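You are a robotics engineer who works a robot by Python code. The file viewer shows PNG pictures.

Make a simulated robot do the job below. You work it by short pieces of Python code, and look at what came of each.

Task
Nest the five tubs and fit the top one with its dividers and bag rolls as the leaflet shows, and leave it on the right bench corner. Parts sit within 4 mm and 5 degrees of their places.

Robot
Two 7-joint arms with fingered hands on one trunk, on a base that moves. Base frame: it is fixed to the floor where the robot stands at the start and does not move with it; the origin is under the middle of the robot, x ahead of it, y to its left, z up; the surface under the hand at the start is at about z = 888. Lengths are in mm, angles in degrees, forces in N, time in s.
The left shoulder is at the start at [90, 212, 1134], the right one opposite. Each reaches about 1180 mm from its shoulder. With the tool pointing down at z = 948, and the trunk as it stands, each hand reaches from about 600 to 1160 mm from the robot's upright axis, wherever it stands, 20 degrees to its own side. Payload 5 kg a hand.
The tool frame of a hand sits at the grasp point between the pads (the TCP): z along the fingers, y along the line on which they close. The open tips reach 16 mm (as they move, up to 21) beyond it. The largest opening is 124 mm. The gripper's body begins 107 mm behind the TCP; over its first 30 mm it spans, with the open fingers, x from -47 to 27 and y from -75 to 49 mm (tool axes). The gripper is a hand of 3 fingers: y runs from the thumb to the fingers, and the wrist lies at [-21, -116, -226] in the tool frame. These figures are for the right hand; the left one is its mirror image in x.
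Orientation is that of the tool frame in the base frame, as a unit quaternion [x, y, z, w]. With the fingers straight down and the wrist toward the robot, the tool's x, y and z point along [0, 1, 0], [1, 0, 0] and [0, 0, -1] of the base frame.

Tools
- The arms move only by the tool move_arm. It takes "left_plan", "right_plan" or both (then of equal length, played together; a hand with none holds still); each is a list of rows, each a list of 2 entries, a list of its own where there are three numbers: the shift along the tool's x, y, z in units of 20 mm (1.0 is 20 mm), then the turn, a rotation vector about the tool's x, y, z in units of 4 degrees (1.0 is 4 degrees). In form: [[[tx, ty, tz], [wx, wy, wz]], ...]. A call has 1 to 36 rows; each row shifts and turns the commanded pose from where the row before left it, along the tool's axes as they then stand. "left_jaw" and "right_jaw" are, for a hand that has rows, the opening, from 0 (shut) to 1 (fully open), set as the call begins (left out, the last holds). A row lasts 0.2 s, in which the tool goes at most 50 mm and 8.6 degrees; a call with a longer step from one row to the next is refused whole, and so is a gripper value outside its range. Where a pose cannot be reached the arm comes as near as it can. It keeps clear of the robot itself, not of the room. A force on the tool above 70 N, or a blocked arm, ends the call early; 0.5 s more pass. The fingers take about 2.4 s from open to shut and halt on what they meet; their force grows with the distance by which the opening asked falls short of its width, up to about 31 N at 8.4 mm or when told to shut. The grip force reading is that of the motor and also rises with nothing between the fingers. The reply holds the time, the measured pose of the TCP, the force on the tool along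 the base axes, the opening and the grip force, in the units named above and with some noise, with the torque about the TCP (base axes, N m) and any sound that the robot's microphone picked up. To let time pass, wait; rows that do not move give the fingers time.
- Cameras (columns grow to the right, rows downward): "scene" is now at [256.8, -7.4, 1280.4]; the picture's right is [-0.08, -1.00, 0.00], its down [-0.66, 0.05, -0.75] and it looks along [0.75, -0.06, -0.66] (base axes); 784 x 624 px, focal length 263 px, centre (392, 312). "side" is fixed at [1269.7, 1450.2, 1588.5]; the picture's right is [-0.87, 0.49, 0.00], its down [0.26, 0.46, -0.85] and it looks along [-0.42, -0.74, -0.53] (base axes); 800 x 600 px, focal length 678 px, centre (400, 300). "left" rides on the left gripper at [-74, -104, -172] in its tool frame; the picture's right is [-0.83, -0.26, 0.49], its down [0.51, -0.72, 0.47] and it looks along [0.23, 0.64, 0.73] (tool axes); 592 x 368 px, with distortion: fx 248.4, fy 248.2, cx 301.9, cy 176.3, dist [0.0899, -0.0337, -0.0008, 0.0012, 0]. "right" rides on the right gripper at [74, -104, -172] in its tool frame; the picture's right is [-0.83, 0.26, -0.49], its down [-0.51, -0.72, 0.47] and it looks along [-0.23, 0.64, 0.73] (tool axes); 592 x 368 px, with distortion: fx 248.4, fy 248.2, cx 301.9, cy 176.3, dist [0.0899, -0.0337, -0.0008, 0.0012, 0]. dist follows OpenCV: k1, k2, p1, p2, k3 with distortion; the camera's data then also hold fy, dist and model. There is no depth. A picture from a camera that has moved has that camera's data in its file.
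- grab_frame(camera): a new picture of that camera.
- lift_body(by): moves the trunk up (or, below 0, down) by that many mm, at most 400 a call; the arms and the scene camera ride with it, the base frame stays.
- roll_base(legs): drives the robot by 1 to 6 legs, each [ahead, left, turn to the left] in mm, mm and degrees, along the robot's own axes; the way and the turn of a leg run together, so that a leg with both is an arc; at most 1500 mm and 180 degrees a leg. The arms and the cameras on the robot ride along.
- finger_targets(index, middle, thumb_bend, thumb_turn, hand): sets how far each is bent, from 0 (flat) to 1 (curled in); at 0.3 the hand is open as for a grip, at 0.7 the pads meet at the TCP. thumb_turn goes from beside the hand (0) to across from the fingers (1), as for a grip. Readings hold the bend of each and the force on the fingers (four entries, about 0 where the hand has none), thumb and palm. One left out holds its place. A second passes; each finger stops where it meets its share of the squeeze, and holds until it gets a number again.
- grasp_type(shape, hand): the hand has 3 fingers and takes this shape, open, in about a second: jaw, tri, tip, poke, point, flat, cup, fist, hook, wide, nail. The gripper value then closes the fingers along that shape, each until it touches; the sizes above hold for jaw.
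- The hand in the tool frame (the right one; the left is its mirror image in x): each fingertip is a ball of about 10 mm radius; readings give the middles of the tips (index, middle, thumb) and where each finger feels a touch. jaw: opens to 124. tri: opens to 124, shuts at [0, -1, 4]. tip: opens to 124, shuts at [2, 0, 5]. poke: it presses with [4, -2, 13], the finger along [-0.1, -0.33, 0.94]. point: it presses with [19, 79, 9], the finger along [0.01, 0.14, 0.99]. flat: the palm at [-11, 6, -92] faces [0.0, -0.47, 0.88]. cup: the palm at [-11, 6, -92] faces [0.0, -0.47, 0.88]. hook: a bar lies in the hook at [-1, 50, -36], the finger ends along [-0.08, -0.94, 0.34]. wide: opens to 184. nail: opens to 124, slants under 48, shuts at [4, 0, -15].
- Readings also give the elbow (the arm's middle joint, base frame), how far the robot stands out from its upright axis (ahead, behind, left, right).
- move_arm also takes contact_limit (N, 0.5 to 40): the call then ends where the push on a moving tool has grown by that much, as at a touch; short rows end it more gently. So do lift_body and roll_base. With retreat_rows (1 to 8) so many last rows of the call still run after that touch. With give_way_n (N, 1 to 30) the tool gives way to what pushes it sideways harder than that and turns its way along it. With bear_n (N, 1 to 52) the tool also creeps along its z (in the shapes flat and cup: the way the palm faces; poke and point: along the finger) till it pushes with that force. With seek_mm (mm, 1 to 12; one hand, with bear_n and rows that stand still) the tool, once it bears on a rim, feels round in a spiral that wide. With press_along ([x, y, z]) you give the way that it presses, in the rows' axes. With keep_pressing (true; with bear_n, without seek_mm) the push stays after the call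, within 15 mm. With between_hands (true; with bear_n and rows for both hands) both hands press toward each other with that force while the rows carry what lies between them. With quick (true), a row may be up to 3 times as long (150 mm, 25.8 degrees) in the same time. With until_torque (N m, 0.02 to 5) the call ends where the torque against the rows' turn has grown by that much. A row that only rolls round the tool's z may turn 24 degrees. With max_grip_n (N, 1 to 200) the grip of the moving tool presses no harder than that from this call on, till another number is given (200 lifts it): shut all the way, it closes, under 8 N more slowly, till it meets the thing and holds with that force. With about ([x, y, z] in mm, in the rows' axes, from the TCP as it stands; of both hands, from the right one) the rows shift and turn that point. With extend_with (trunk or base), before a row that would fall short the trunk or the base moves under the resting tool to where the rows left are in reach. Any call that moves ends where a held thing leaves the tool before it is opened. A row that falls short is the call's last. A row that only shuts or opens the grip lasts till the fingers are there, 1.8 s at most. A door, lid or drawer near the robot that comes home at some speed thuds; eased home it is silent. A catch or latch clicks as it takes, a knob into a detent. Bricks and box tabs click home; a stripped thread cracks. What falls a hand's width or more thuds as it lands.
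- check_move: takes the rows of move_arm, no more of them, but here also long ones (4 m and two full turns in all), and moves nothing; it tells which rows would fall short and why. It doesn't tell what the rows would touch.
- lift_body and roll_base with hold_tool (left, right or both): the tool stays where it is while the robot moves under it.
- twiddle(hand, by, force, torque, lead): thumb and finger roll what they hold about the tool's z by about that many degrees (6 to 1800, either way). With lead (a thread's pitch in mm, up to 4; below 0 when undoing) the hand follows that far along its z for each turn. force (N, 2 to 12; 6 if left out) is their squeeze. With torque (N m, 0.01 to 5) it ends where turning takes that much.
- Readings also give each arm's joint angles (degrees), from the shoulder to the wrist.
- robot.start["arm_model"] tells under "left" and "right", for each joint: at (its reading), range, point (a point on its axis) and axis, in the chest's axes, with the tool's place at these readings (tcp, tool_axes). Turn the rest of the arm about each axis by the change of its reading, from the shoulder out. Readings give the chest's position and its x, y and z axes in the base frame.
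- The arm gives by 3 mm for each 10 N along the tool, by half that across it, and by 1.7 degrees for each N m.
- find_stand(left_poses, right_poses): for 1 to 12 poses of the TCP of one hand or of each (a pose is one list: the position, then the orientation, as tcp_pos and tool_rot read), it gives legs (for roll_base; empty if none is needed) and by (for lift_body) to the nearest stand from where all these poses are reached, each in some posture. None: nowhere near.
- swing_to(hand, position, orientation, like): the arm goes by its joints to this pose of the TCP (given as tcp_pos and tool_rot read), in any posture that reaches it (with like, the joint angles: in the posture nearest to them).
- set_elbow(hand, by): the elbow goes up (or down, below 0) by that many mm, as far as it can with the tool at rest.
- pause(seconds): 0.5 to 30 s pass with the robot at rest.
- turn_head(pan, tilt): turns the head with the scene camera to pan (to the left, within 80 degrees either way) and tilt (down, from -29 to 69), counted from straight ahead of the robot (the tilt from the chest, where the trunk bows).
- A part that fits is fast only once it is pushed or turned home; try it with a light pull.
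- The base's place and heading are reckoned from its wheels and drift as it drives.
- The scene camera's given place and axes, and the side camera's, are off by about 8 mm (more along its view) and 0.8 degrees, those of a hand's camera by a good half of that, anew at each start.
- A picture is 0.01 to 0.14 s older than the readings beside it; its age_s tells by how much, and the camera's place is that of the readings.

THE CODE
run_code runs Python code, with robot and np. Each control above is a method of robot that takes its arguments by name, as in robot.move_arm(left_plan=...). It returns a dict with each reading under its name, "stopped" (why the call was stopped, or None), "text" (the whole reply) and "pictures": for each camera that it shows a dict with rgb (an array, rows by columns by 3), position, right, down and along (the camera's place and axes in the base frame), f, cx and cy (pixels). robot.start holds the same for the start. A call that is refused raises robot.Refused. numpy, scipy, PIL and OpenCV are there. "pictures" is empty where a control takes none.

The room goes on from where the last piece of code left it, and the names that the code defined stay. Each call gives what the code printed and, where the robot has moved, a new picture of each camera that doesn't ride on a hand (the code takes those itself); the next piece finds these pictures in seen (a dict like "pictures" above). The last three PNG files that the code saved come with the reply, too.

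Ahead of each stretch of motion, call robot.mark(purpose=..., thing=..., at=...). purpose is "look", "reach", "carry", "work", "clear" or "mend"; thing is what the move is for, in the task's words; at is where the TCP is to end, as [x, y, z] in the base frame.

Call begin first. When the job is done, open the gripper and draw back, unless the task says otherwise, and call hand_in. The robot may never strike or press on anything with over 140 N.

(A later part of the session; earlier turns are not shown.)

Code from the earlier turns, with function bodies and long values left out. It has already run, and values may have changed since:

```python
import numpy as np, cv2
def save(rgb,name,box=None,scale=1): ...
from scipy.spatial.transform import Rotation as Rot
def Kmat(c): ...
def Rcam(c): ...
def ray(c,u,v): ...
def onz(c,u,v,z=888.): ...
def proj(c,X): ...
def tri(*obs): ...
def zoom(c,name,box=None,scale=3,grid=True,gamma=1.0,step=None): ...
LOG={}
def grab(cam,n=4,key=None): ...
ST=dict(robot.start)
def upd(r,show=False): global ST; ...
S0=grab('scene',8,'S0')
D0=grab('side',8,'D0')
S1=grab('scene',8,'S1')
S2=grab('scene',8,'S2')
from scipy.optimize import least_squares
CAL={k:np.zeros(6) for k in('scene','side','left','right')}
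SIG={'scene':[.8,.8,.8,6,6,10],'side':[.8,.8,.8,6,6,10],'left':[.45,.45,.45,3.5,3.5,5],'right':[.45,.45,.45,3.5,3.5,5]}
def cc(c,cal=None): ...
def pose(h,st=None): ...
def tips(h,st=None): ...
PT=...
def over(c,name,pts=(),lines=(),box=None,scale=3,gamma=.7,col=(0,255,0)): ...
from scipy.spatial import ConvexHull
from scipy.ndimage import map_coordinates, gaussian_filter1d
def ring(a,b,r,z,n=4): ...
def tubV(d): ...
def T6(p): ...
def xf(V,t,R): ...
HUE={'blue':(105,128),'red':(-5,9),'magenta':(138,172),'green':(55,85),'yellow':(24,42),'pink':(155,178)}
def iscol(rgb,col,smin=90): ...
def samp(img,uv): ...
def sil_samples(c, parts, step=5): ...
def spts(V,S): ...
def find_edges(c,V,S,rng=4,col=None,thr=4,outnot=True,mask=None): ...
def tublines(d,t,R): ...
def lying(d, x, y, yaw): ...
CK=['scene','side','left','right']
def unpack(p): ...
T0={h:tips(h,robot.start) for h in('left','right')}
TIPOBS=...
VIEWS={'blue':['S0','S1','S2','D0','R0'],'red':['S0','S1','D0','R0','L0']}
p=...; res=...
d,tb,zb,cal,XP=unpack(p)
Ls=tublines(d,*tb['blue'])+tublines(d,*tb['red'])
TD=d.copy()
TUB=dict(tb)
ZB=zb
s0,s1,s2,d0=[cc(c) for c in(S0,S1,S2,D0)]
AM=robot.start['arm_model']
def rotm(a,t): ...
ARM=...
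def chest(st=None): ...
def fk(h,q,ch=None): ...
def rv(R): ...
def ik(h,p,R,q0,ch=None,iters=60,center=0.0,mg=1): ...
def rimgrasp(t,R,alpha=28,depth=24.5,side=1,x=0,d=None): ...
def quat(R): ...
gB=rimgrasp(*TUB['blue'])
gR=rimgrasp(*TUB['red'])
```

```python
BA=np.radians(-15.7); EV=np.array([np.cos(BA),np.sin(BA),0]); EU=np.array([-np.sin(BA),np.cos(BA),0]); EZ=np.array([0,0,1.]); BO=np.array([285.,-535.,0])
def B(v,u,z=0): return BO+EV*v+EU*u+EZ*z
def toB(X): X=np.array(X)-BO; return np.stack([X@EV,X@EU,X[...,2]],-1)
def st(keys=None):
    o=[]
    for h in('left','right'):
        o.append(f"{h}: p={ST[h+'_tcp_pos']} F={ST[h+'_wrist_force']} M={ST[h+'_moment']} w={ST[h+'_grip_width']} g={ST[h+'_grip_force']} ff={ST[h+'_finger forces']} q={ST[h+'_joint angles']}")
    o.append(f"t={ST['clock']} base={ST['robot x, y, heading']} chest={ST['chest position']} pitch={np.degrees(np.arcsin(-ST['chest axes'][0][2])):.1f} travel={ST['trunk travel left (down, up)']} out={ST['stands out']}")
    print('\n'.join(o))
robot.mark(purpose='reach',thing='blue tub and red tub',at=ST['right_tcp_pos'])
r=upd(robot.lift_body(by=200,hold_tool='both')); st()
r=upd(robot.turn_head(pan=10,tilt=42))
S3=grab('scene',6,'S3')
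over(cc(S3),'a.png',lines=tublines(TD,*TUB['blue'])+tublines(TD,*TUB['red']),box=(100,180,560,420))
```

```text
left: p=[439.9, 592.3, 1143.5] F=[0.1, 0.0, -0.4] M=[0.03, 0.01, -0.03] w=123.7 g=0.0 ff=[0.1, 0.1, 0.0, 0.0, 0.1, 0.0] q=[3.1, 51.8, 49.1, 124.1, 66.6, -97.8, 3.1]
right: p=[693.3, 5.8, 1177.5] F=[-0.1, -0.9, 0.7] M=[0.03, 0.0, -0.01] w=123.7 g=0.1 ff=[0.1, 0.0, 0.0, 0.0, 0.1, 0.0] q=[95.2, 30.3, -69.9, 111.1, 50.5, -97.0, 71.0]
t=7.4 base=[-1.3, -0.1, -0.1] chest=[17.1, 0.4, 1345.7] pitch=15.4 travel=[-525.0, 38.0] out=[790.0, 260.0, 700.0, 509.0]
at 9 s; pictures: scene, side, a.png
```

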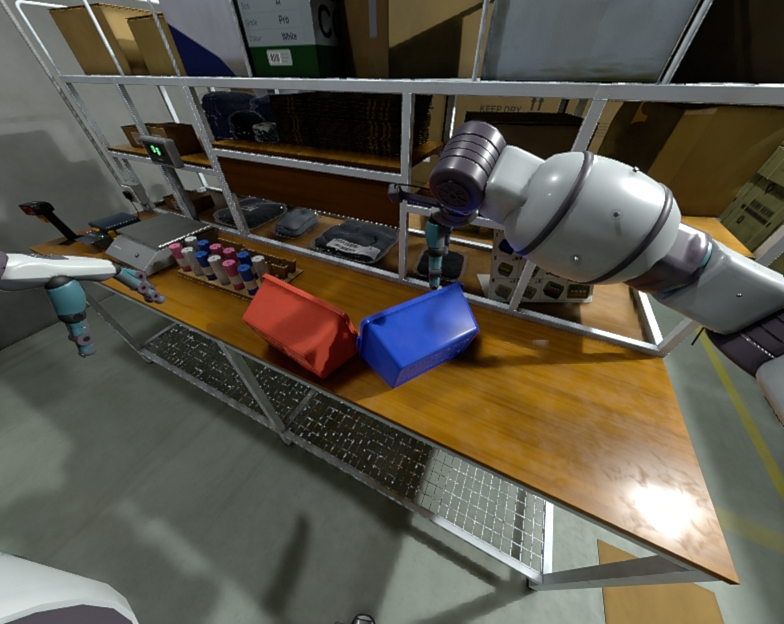

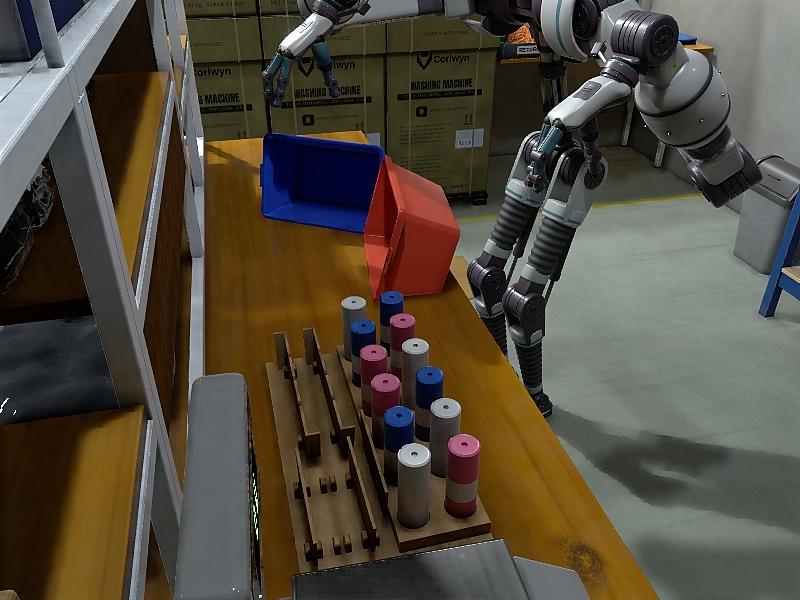

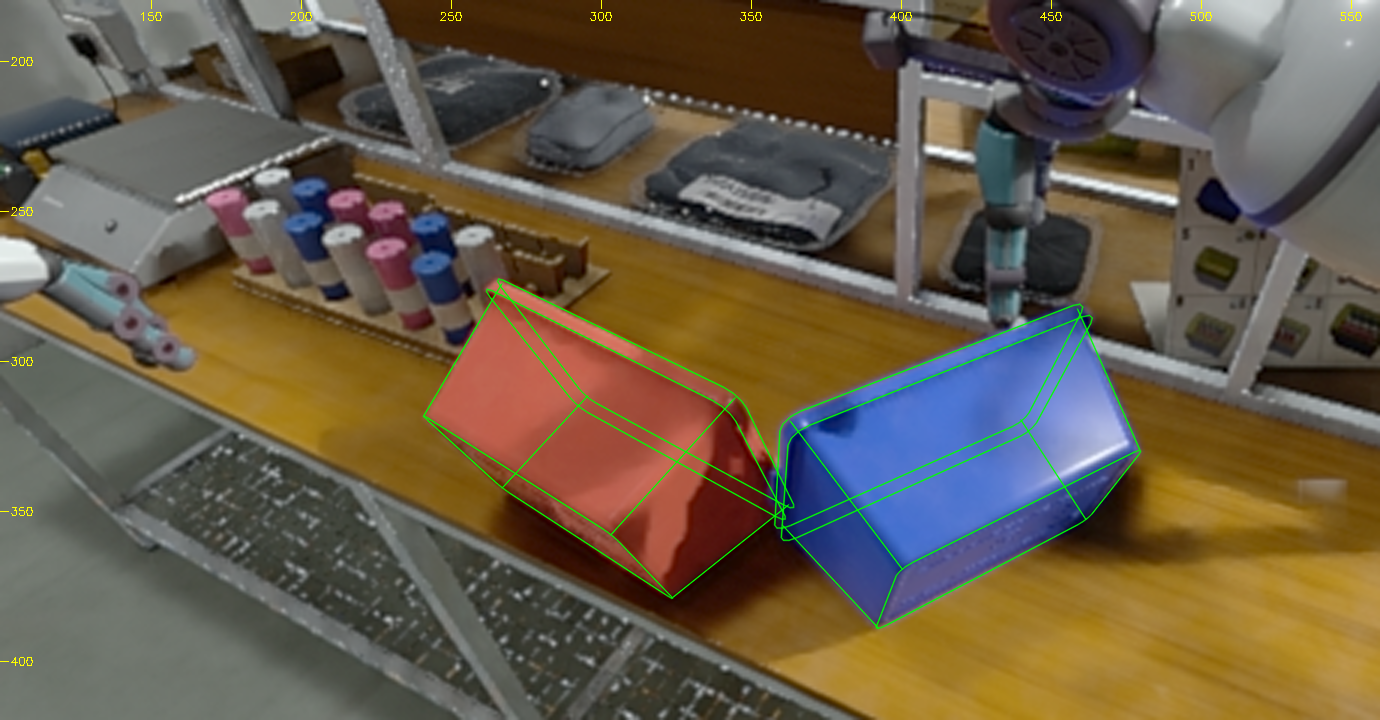

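```python
from scipy.spatial.transform import Slerp
def slerp(R0,R1,t): return R0@Rot.from_rotvec(rv(R0.T@R1)*t).as_matrix()
def lerp(A,Bp,t): return (A[0]*(1-t)+Bp[0]*t,slerp(A[1],Bp[1],t))
def pdist(A,Bp): return np.linalg.norm(A[0]-Bp[0]),np.degrees(np.linalg.norm(rv(A[1].T@Bp[1])))
def dense(W,blend=60):
    # W: list of (p,R[,vmax[,blend]]); returns dense poses with the speed limit of each
    out=[(W[0][0],W[0][1],W[1][2] if len(W[1])>2 else 46)]; cur=W[0]
    for i in range(1,len(W)):
        v=W[i][2] if len(W[i])>2 else 46
        if i<len(W)-1:
            b=W[i][3] if len(W[i])>3 else blend
            m=lambda a,c:max(pdist(a,c)[0],pdist(a,c)[1]*3,1e-6)
            f0=min(.5 if i>1 else .9,b/m(W[i-1],W[i])); f1=min(.5 if i<len(W)-2 else .7,b/m(W[i],W[i+1]))
            A=lerp(W[i],W[i-1],f0); C=lerp(W[i],W[i+1],f1); v2=W[i+1][2] if len(W[i+1])>2 else 46
            for t in np.linspace(0,1,25)[1:]: out.append((*lerp(cur,A,t),v))
            for t in np.linspace(0,1,15)[1:]: out.append((*lerp(lerp(A,W[i],t),lerp(W[i],C,t),t),v+(v2-v)*t))
            cur=C
        else:
            for t in np.linspace(0,1,25)[1:]: out.append((*lerp(cur,W[i],t),v))
    return out
def timing(D,wmax=7.8,acc=16):
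    ds=np.array([max(pdist(a,b)[0],pdist(a,b)[1]*46/wmax,1e-6) for a,b in zip(D[:-1],D[1:])])
    vl=np.array([min(46,b[2]*ds[i]/max(pdist(a,b)[0],1e-9)) for i,(a,b) in enumerate(zip(D[:-1],D[1:]))])
    v=np.r_[6,vl]; v[-1]=min(v[-1],4)
    for i in range(len(ds)): v[i+1]=min(v[i+1],np.sqrt(v[i]**2+2*acc*ds[i]))
    for i in range(len(ds))[::-1]: v[i]=min(v[i],np.sqrt(v[i+1]**2+2*acc*ds[i]))
    return np.r_[0,np.cumsum(ds/((v[:-1]+v[1:])/2))]
def sample(D,T,n):
    out=[]
    for t in np.linspace(0,T[-1],n+1):
        i=min(np.searchsorted(T,t,'right')-1,len(T)-2); out.append(lerp(D[i],D[i+1],min(1,(t-T[i])/(T[i+1]-T[i]))))
    return out
def torows(Ps): return [[((a[1].T@(b[0]-a[0]))/20).round(5).tolist(),(np.degrees(rv(a[1].T@b[1]))/4).round(5).tolist()] for a,b in zip(Ps[:-1],Ps[1:])]
def plan(left=None,right=None,blend=60,wmax=7.8,acc=16,sync=True,start=None,nmin=1):
    Ds={h:dense([(start or {}).get(h,pose(h))]+list(W),blend) for h,W in(('left',left),('right',right)) if W}
    Ts={h:timing(D,wmax,acc) for h,D in Ds.items()}; n=max(nmin,int(np.ceil(max(T[-1] for T in Ts.values()))))
    out={}
    for h in Ds:
        m=n if sync else max(1,int(np.ceil(Ts[h][-1]))); Ps=sample(Ds[h],Ts[h],m); out[h]=Ps+[Ps[-1]]*(n-m)
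    return out
def simulate(pl,show=True,ch=None,q0=None):
    res={}
    for h,Ps in pl.items():
        q=np.array((q0 or {}).get(h,ST[h+'_joint angles'])); worst=(0,0); qs=[]
        for P_ in Ps[1:]:
            q,e1,e2=ik(h,P_[0],P_[1],q,ch,iters=14,center=.15); worst=(max(worst[0],e1),max(worst[1],e2)); qs.append(q)
        qs=np.array(qs); rg=ARM[h]['rg']; res[h]=qs
        if show: print(h,len(Ps)-1,'rows err',np.round(worst,1),'q end',q.round(0),'margin',np.minimum(qs-rg[:,0],rg[:,1]-qs).min(0).round(0),'elbow',fk(h,q,ch)[2][3].round(0))
    return res
def check(pl):
    kw={}
    for h,Ps in pl.items():
        if len(Ps)>37: Ps=[Ps[i] for i in np.linspace(0,len(Ps)-1,37).round().astype(int)]
        kw[h+'_plan']=torows(Ps)
    t=robot.check_move(**kw)['text']; print(t); return t
def run(pl,hold=0,quiet=False,**kw):
    rows={h:torows(Ps)+[[[0,0,0],[0,0,0]]]*hold for h,Ps in pl.items()}; n=len(next(iter(rows.values())))
    k=int(np.ceil(n/36)); m=int(np.ceil(n/k))
    for i in range(0,n,m):
        r=upd(robot.move_arm(**{h+'_plan':rows[h][i:i+m] for h in rows},**kw))
        ex=[l for l in r['text'].split('\n') if not any(l.startswith(s) for s in('clock','left_','right_','trunk','robot x','stands','chest','head pan'))]
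        if ex: print('|',' '.join(ex))
        if r['stopped']: break
    if not quiet:
        for h,Ps in pl.items(): print(h,'off',(pose(h)[0]-Ps[-1][0]).round(1),'ang',round(pdist(pose(h),Ps[-1])[1],1))
    return r
def still(hands,n,**kw):
    return run({h:[pose(h)] for h in hands},hold=n,quiet=True,**kw)
def rel(A,Bp): return (A[1].T@(Bp[0]-A[0]),A[1].T@Bp[1])
def comp(A,Bp): return (A[0]+A[1]@Bp[0],A[1]@Bp[1])
def inv(A): return (-A[1].T@A[0],A[1].T)
def Rz(deg): return rotm(EZ,np.radians(deg))
def back(g,d): return (g[0]-g[1][:,2]*d,g[1])
def pre(k,al=26):
    t,R=TUB[k]; g=rimgrasp(t,R,alpha=al); up=R[:,2]*np.cos(np.radians(14))+R[:,1]*np.sin(np.radians(14))
    return g,(g[0]+up*62,g[1])
gB,pB=pre('blue');gR,pR=pre('red')
pl=plan(right=[(pB[0]+[0,0,25],slerp(pose('right')[1],pB[1],.8)),pB],left=[(pR[0]+[-60,40,85],slerp(pose('left')[1],pR[1],.6)),pB and pR],blend=80)
simulate(pl);check(pl); print(gB[0],pB[0],gR[0],pR[0])
```

```text
left 12 rows err [0. 0.] q end [-50. 143.  48.  78. 117. -82.   5.] margin [ 16.   4.  99.  20.  47.  20. 147.] elbow [ 408.  481. 1482.]
right 12 rows err [0. 0.] q end [109.   6. -96.  62.  99. -98.  15.] margin [ 61.  29.  51.  34.  65.  17. 101.] elbow [ 515. -228. 1364.]
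every row is in reach
left fingertips at the last pose, as now bent (base frame): [[730.0, 300.0, 1049.0], [739.0, 323.0, 1048.0], [649.0, 344.0, 1159.0]]
right fingertips at the last pose, as now bent (base frame): [[733.0, 104.0, 1048.0], [749.0, 85.0, 1047.0], [669.0, 38.0, 1158.0]]
[ 665.2   34.5 1075.4] [ 706.5   69.9 1105.1] [ 643.4  346.7 1075.4] [ 693.4  325.3 1105.1]
at 9 s; pictures: scene, side
```

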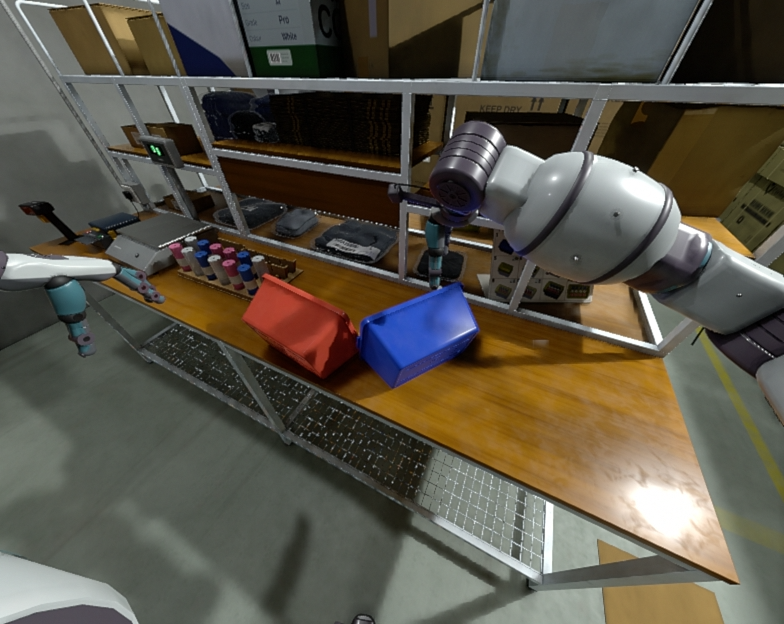

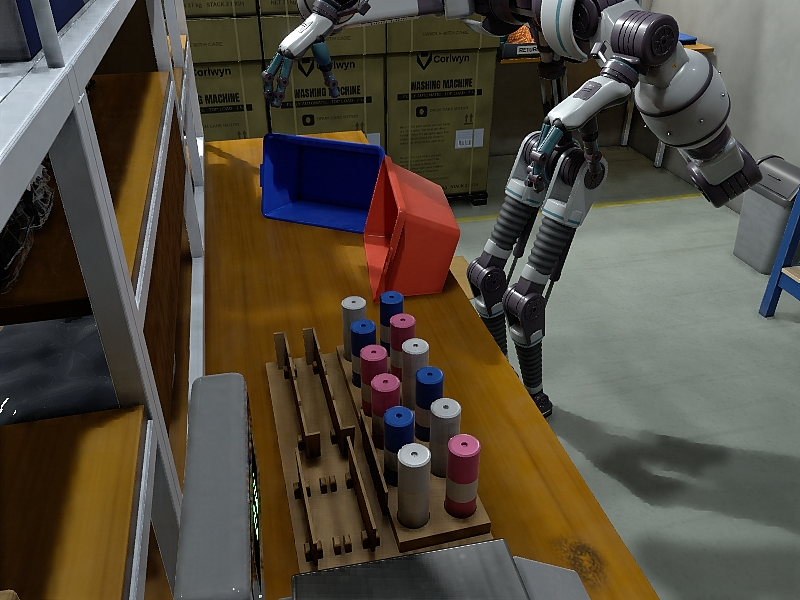

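```python
def tubsurf(t,R,n=12):
    a0,b0,a1,b1,H,fl,sk,r=TD; out=[]
    def dz(V): 
        V=np.vstack([V,V[:1]]); return np.vstack([np.linspace(V[i],V[i+1],max(2,int(np.linalg.norm(V[i+1]-V[i])/4))) for i in range(len(V)-1)])
    for z in np.linspace(0,H,28): out.append(dz(ring(a0+(a1-a0)*z/H,b0+(b1-b0)*z/H,r,z)))
    for z in(H,H-sk/2,H-sk): out.append(dz(ring(a1+fl,b1+fl,r+fl,z)))
    return xf(np.vstack(out),t,R)
from scipy.spatial import cKDTree
KT=cKDTree(np.vstack([tubsurf(*TUB[k]) for k in TUB]))
for h in pl:
    ds=[]
    for i,P_ in enumerate(pl[h]):
        w=max(52,124-52*.2*i)/2+10
        ds.append(KT.query(xf(np.array([[9,w,4],[-16,w,4],[16,w,4],[0,-w,4],[0,w+15,-35]]),*P_))[0].min()-10)
    print(h,np.round(ds))
robot.mark(purpose='reach',thing='blue tub and red tub',at=gB[0].tolist())
r=run(pl,left_jaw=.42,right_jaw=.42); st()
S4=grab('scene',4,'S4');R4=grab('right',4,'R4');L4=grab('left',4,'L4');D4=grab('side',4,'D4')
Ls=tublines(TD,*TUB['blue'])+tublines(TD,*TUB['red']); T=np.vstack([tips('left'),tips('right')])
over(cc(R4),'a.png',T,Ls,scale=2);over(cc(L4),'b.png',T,Ls,scale=2);over(cc(D4),'c.png',T,Ls,box=(220,40,500,310),scale=4)
```

```text
left [154. 148. 134. 119. 108.  97.  81.  66.  43.  30.  33.  37.  32.]
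right [82. 78. 72. 65. 58. 53. 49. 47. 47. 43. 38. 34. 32.]
| left joints allow a turn about the tool's z of: [70.0, -60.0] right joints allow a turn about the tool's z of: [30.0, -60.0]
left off [0.6 0.2 0.9] ang 0.4
right off [-0.5 -1.   0.5] ang 0.1
left: p=[694.0, 325.5, 1106.0] F=[0.0, 1.0, -0.5] M=[-0.01, 0.0, -0.03] w=52.0 g=0.0 ff=[0.1, 0.0, 0.0, 0.0, 0.1, 0.0] q=[88.7, 41.3, -62.2, 77.7, 76.0, -115.4, 9.0]
right: p=[706.0, 68.9, 1105.6] F=[-0.2, -0.4, 0.6] M=[0.02, -0.01, 0.0] w=52.0 g=0.1 ff=[0.1, 0.0, 0.0, 0.0, 0.0, 0.0] q=[102.8, 6.4, -85.8, 62.1, 89.4, -104.2, 15.5]
t=12.9 base=[-1.3, -0.0, -0.1] chest=[14.5, -0.5, 1346.5] pitch=15.2 travel=[-525.0, 38.0] out=[852.0, 260.0, 597.0, 312.0]
at 13 s; pictures: scene, side, a.png, b.png, c.png
```

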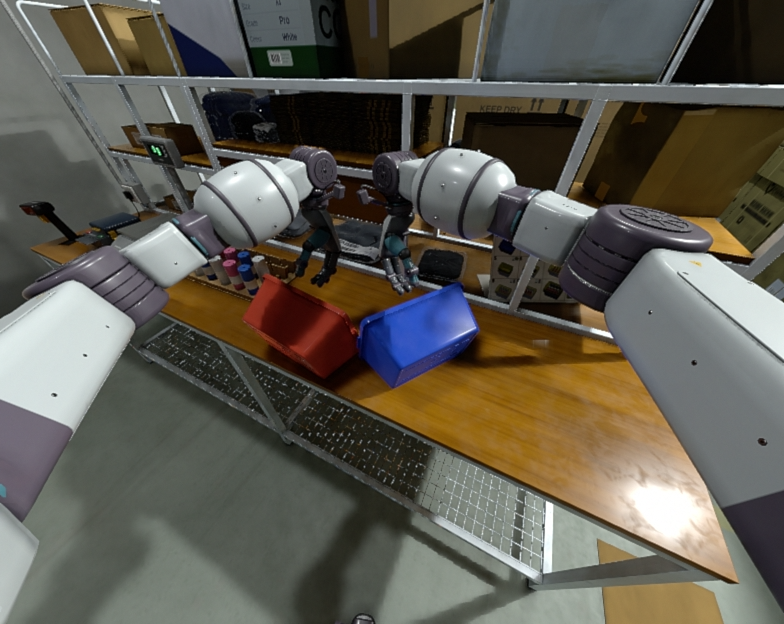

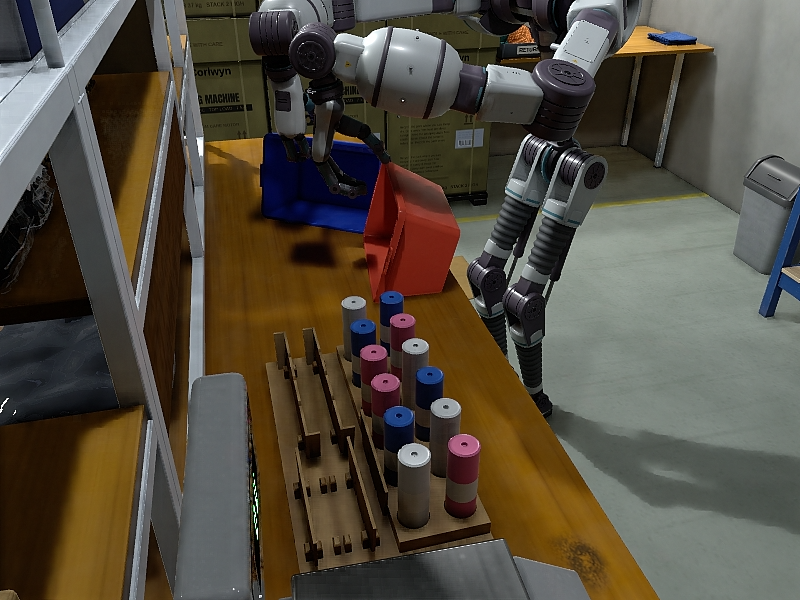

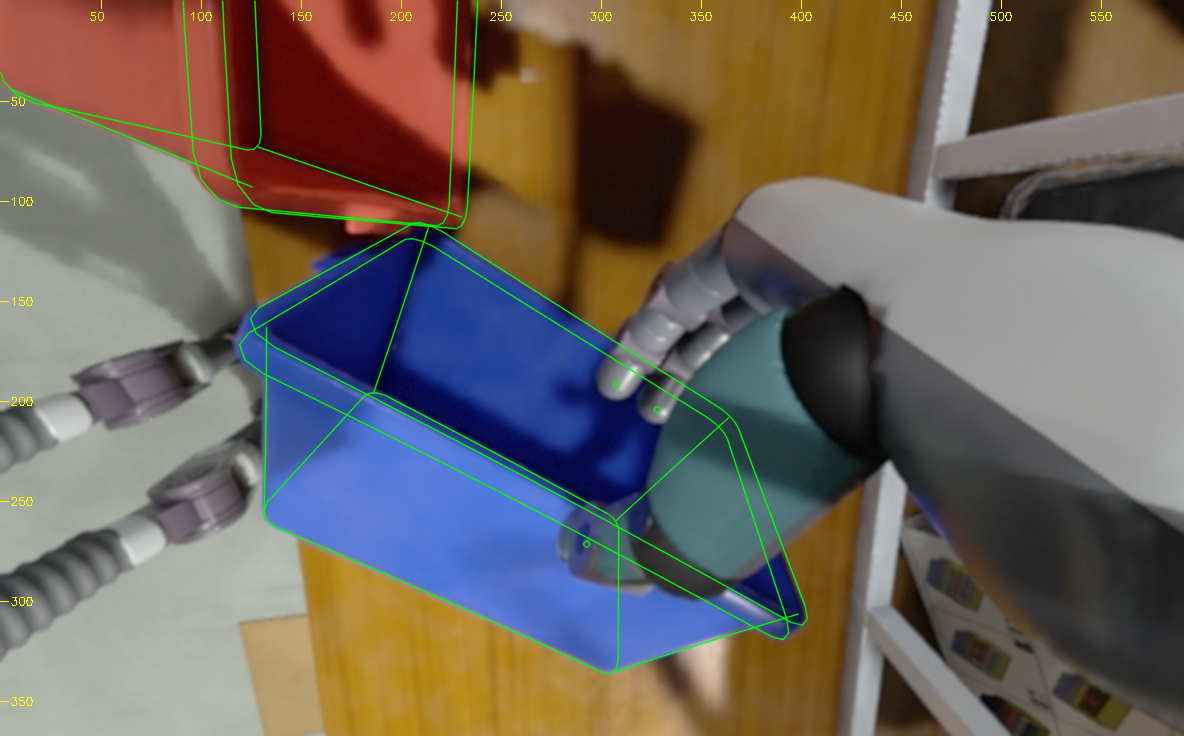

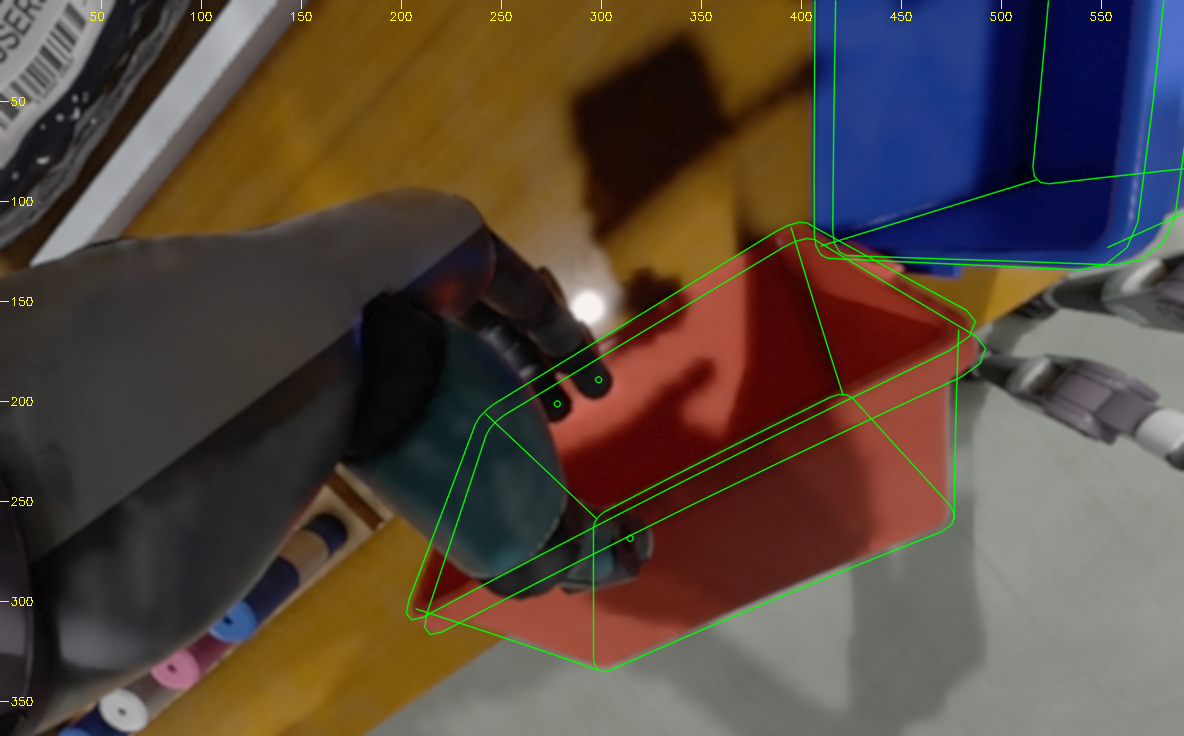

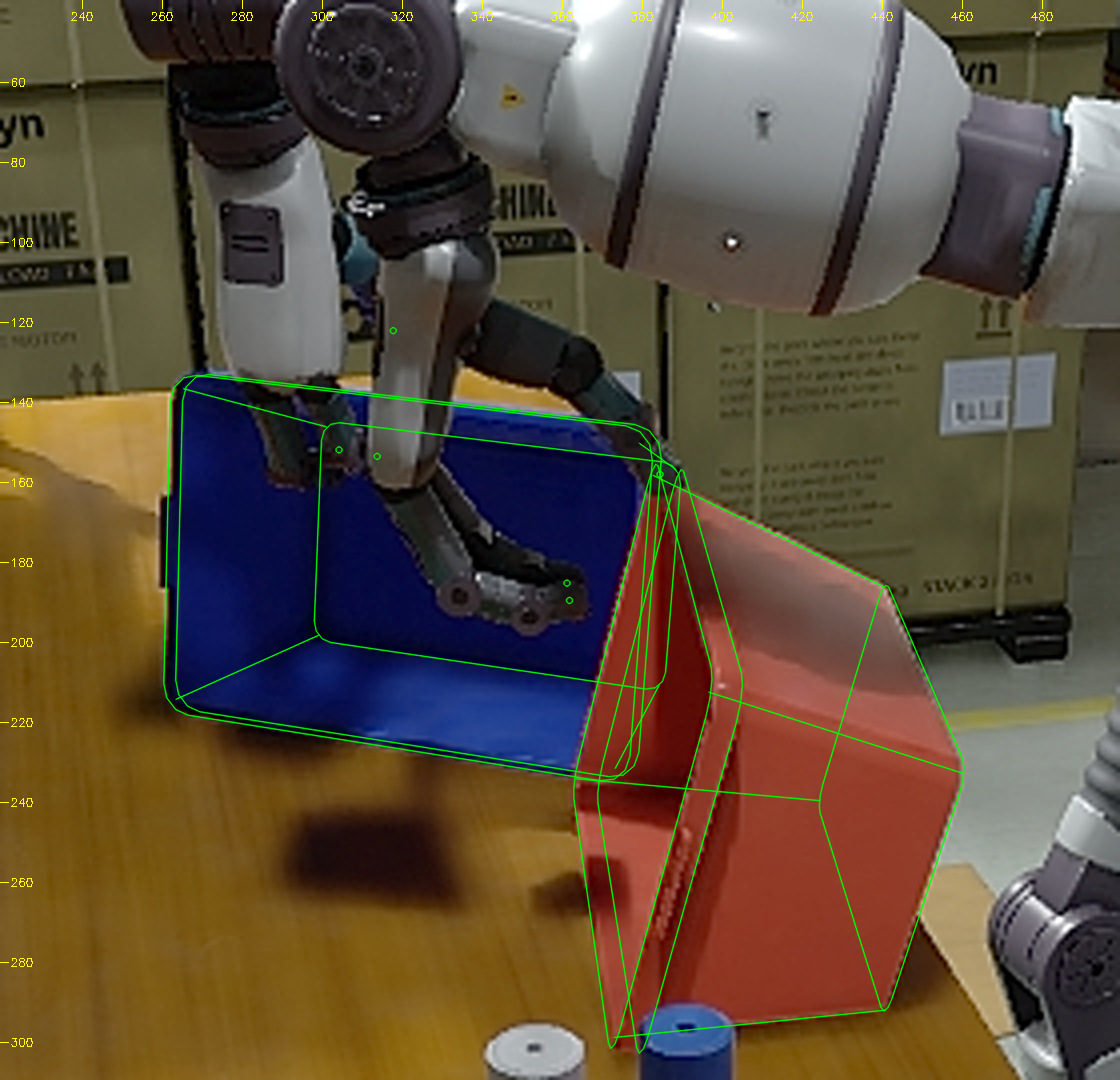

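```python
VIEWS={'blue':['S0','S1','S2','D0','R0','S3','R4','L4'],'red':['S0','S1','D0','R0','L0','S3','R4','L4']}
for it,rng in enumerate([4,3,2,2]):
    d,tb,zb,cal,XP=unpack(p); obs=[]
    for k in tb:
        parts=[xf(V,*tb[k]) for V in tubV(d)]
        for v in VIEWS[k]:
            c=cc(LOG[v],cal); S=sil_samples(c,parts)
            if len(S): obs.append((k,v,*find_edges(c,np.vstack(parts),S,rng,k)))
    it=5
    sol=least_squares(res,p,loss='soft_l1',f_scale=1,x_scale='jac',max_nfev=12); p=sol.x
    print(p[:15].round(2).tolist(),np.median(np.abs(sol.fun)))
d,tb,zb,cal,XP=unpack(p); print({k:v.round(2).tolist() for k,v in cal.items()})
CAL.update({k:v.copy() for k,v in cal.items()}); TD=d.copy(); TUB=dict(tb); ZB=zb
gB,_=pre('blue');gR,_=pre('red'); print(gB[0],gR[0])
pl=plan(right=[(*gB,20)],left=[(*gR,20)]); check(pl)
r=run(pl); st()
r=still(['left','right'],6,left_jaw=0,right_jaw=0); st(); print(ST['left_fingertips'],ST['right_fingertips'])
R5=grab('right',3,'R5');L5=grab('left',3,'L5');D5=grab('side',3,'D5')
Ls=tublines(TD,*TUB['blue'])+tublines(TD,*TUB['red']); T=np.vstack([tips('left'),tips('right')])
over(cc(R5),'a.png',T,Ls,scale=2);over(cc(L5),'b.png',T,Ls,scale=2);over(cc(D5),'c.png',T,Ls,box=(280,80,480,310),scale=4)
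```

```text
[121.41, 71.52, 147.17, 97.09, 134.02, 5.61, 13.46, 13.71, 598.98, -22.46, 0.71, 563.72, 381.36, -0.41, 889.15] 0.43630021114075973
[121.02, 71.18, 147.04, 96.66, 134.49, 5.46, 13.9, 12.72, 598.76, -22.34, 0.71, 563.46, 381.59, -0.41, 889.49] 0.42681464707253314
[120.88, 71.37, 147.07, 96.65, 134.27, 5.52, 13.84, 12.66, 598.81, -22.32, 0.71, 563.56, 381.53, -0.41, 889.26] 0.4054533858488796
[120.88, 71.33, 147.03, 96.64, 134.28, 5.62, 13.7, 12.65, 598.84, -22.24, 0.71, 563.61, 381.67, -0.41, 889.3] 0.40901449256535694
{'scene': [-0.42, -0.04, -0.16, 1.53, -1.66, 2.76], 'side': [0.22, -0.02, 0.17, 4.26, 4.72, -8.34], 'left': [-0.35, 0.07, -0.05, -2.13, -0.13, -0.29], 'right': [-0.09, 0.07, -0.42, -0.78, 2.27, 1.94]}
[ 664.8   34.  1076.6] [ 643.2  347.4 1076.6]
every row is in reach
left fingertips at the last pose, as now bent (base frame): [[658.0, 332.0, 1046.0], [667.0, 354.0, 1046.0], [619.0, 358.0, 1102.0]]
right fingertips at the last pose, as now bent (base frame): [[675.0, 53.0, 1045.0], [690.0, 36.0, 1045.0], [644.0, 17.0, 1101.0]]
| left joints allow a turn about the tool's z of: [80.0, -110.0] right joints allow a turn about the tool's z of: [100.0, -80.0]
left off [-2.   0.8 -0.1] ang 0.2
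right off [-1.4  2.8 -1.2] ang 0.2
left: p=[641.2, 348.2, 1076.5] F=[0.4, -0.6, -0.4] M=[-0.01, 0.03, 0.01] w=52.0 g=0.0 ff=[0.0, 0.1, 0.0, 0.1, 0.0, 0.1] q=[94.1, 50.7, -76.8, 87.8, 85.4, -106.3, 13.2]
right: p=[663.4, 36.8, 1075.4] F=[-0.1, 0.2, -0.4] M=[0.01, 0.01, 0.0] w=52.0 g=0.0 ff=[0.0, 0.0, 0.0, 0.0, 0.0, 0.0] q=[101.1, 13.5, -87.1, 74.9, 90.0, -102.2, 21.3]
t=14.3 base=[-1.3, -0.1, -0.1] chest=[15.7, -0.9, 1346.3] pitch=15.4 travel=[-525.0, 38.0] out=[809.0, 260.0, 647.0, 369.0]
| left joints allow a turn about the tool's z of: [80.0, -110.0] right joints allow a turn about the tool's z of: [100.0, -80.0]
left: p=[641.6, 348.3, 1076.0] F=[-0.2, 0.3, 1.1] M=[-0.02, -0.11, 0.05] w=0.1 g=30.9 ff=[19.8, 10.1, 0.0, 0.0, 29.8, 0.0] q=[94.1, 50.8, -76.8, 88.0, 85.2, -106.2, 12.8]
right: p=[664.9, 35.7, 1075.4] F=[0.7, -0.2, -0.5] M=[0.18, -0.14, -0.03] w=0.0 g=31.2 ff=[19.5, 9.1, 0.1, 0.1, 30.4, 0.1] q=[101.1, 13.7, -87.0, 75.2, 89.9, -102.0, 21.3]
t=18.1 base=[-1.3, -0.1, -0.1] chest=[16.1, -0.8, 1346.3] pitch=15.4 travel=[-525.0, 38.0] out=[808.0, 260.0, 648.0, 370.0]
[[-11.0, 8.5, 5.3], [15.0, 8.5, 5.0], [-1.1, -8.3, 2.9]] [[6.6, 5.0, 4.3], [-16.0, 6.6, 3.8], [-0.5, -10.5, 3.2]]
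at 18 s; pictures: scene, side, a.png, b.png, c.png
```

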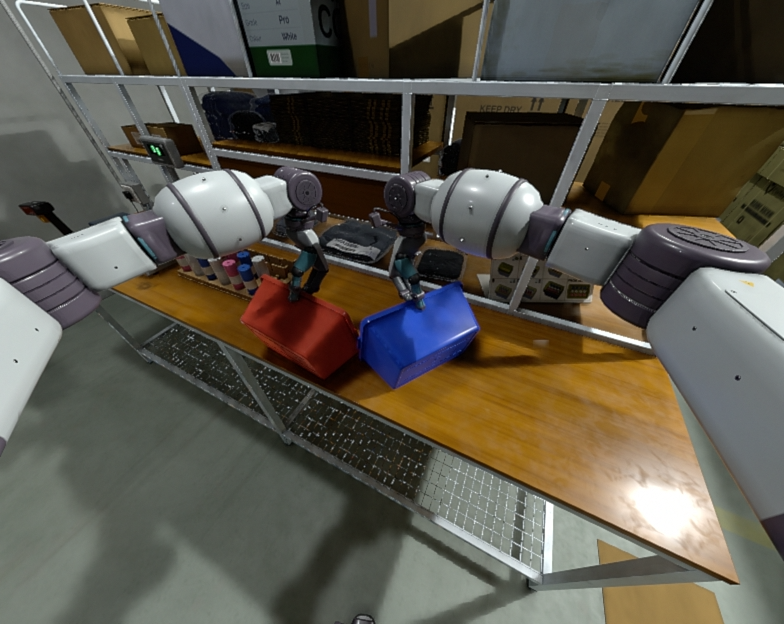

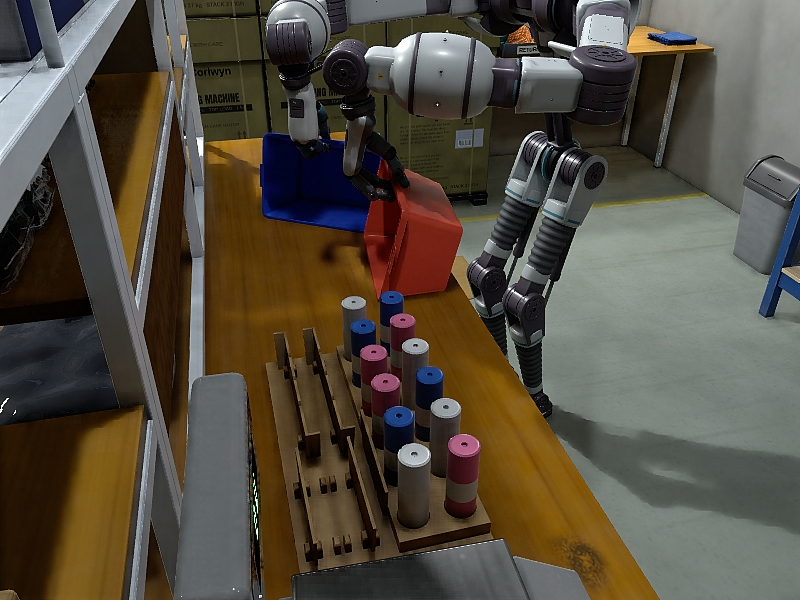

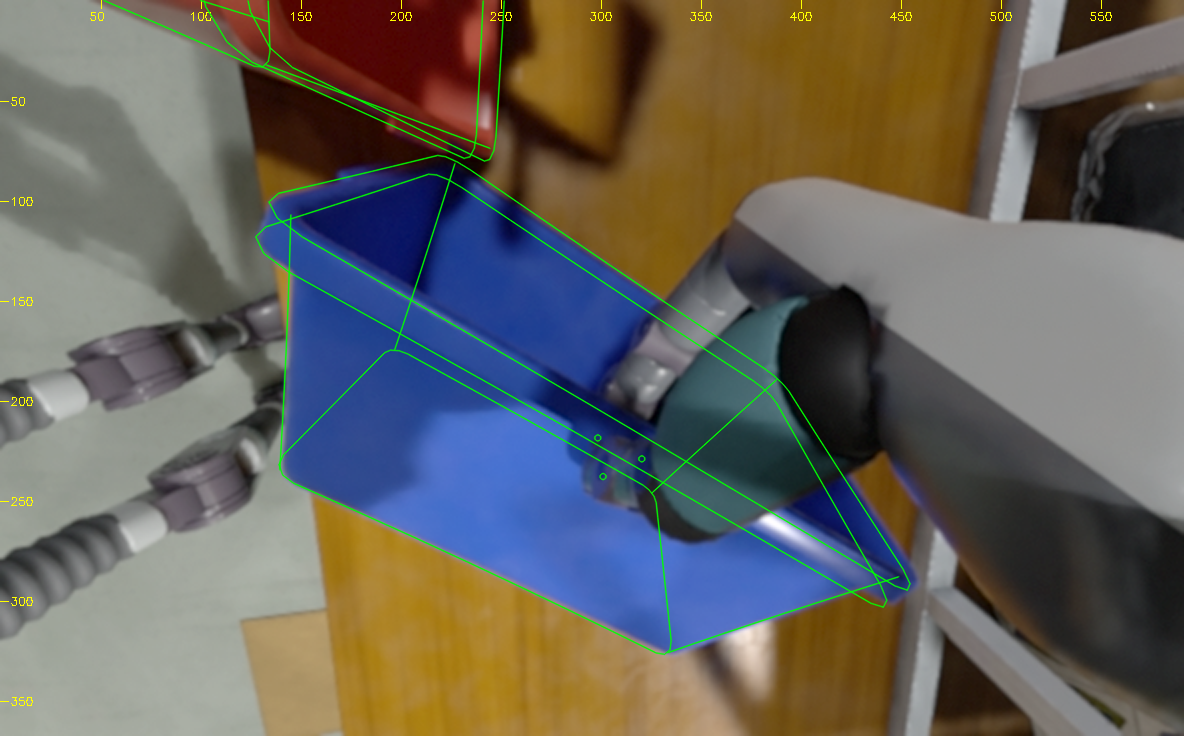

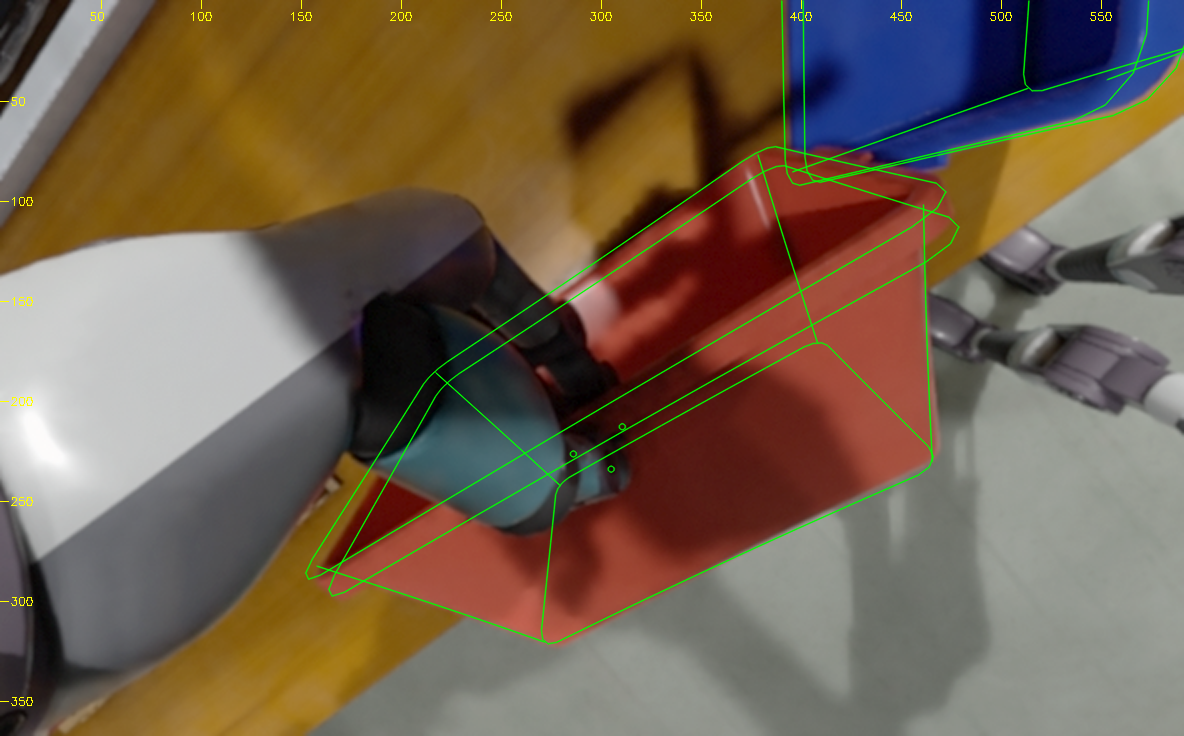

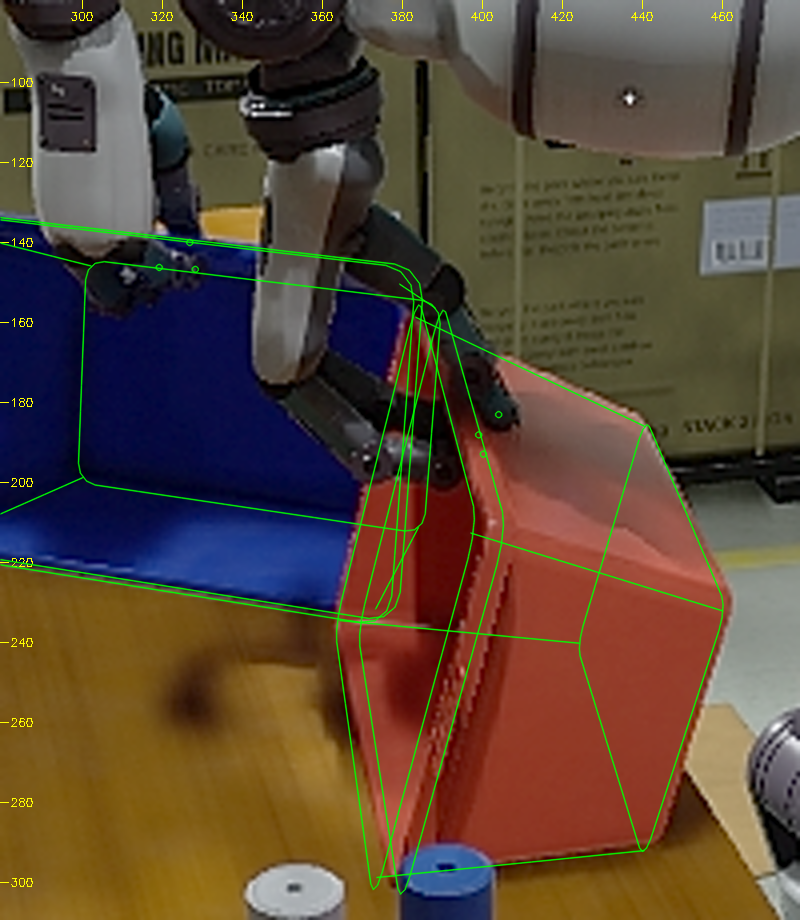

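```python
def tool(yaw,tilt=0):
    # fingers down, y (thumb->fingers) along heading yaw; tilt>0 leans the hand back toward the thumb side
    y=np.array([np.cos(np.radians(yaw)),np.sin(np.radians(yaw)),0]); a=np.radians(tilt)
    Z=-EZ*np.cos(a)+y*np.sin(a); Y=y*np.cos(a)+EZ*np.sin(a); return np.c_[np.cross(Y,Z),Y,Z]
def yt(R): 
    x=R[:,0]; yaw=np.degrees(np.arctan2(x[1],x[0]))-90; y=np.array([np.cos(np.radians(yaw)),np.sin(np.radians(yaw)),0])
    return round(yaw,1),round(np.degrees(np.arctan2(R[:,2]@y,-R[2,2])),1),round(np.degrees(np.arcsin(x[2])),1)
pr,Rr=pose('right');pl_,Rl=pose('left'); print(yt(Rr),yt(Rl))
INH={'right':rel(gB,TUB['blue']),'left':rel(gR,TUB['red'])}
WR=[(pr+[-22,-38,32],tool(39,-47),22,25),(pr+[-45,-120,62],tool(26,-22))]
WL=[(pl_+[2,20,32],tool(-22,-47),22,25),(pl_+[-10,20,62],tool(-15,-22))]
pl=plan(right=WR,left=WL); simulate(pl); check(pl)
for a,b in zip(pl['right'],pl['left']):
    A=tubsurf(*comp(a,INH['right']));Bq=tubsurf(*comp(b,INH['left'])); print(round(cKDTree(A).query(Bq)[0].min()),round(A[:,2].min()-ZB),round(Bq[:,2].min()-ZB),end=' | ')
robot.mark(purpose='carry',thing='blue tub and red tub',at=WR[-1][0].tolist())
r=run(pl,hold=2); st()
R6=grab('right',3,'R6');L6=grab('left',3,'L6');D6=grab('side',3,'D6');S6=grab('scene',3,'S6')
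Ls=tublines(TD,*comp(pose('right'),INH['right']))+tublines(TD,*comp(pose('left'),INH['left']))
over(cc(R6),'a.png',(),Ls,scale=2);over(cc(L6),'b.png',(),Ls,scale=2);over(cc(D6),'c.png',(),Ls,box=(250,40,520,310),scale=4)
```

```text
(np.float64(40.6), np.float64(-49.0), np.float64(0.1)) (np.float64(-23.8), np.float64(-49.3), np.float64(0.2))
left 8 rows err [0. 0.] q end [103.  68. -82. 106.  85. -83.  24.] margin [ 66.  75.  63.  38.  74.  11. 148.] elbow [ 250.  640. 1339.]
right 8 rows err [0. 0.] q end [110.  43. -90. 111.  84. -81.  43.] margin [ 59.  38.  54.  33.  68.  15. 129.] elbow [ 411. -510. 1374.]
every row is in reach
left fingertips at the last pose, as now bent (base frame): [[635.0, 356.0, 1131.0], [643.0, 380.0, 1130.0], [624.0, 369.0, 1139.0]]
right fingertips at the last pose, as now bent (base frame): [[620.0, -77.0, 1132.0], [631.0, -97.0, 1133.0], [611.0, -90.0, 1140.0]]
6 -2 -2 | 16 4 6 | 39 15 20 | 58 25 28 | 64 30 32 | 68 34 38 | 74 41 44 | 80 47 48 | 83 50 50 | | left joints allow a turn about the tool's z of: [140.0, -150.0] right joints allow a turn about the tool's z of: [150.0, -180.0]
left off [1.4 0.3 0.6] ang 0.6
right off [1.  0.5 1.7] ang 0.8
left: p=[633.0, 368.6, 1138.6] F=[0.0, 0.5, -2.5] M=[0.03, 0.01, 0.01] w=0.1 g=31.1 ff=[19.6, 11.1, 0.0, 0.0, 29.9, 0.1] q=[92.1, 66.0, -67.3, 105.8, 82.1, -88.3, 23.1]
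right: p=[620.9, -83.8, 1139.1] F=[-0.1, 0.0, -2.5] M=[0.02, -0.01, 0.0] w=0.0 g=30.1 ff=[19.5, 8.8, 0.0, 0.1, 28.5, 0.0] q=[101.2, 41.5, -78.6, 109.9, 80.5, -88.7, 41.5]
t=20.3 base=[-1.3, -0.1, -0.1] chest=[16.2, -0.8, 1346.5] pitch=15.3 travel=[-525.0, 38.0] out=[727.0, 260.0, 724.0, 585.0]
at 20 s; pictures: scene, side, a.png, b.png, c.png
```

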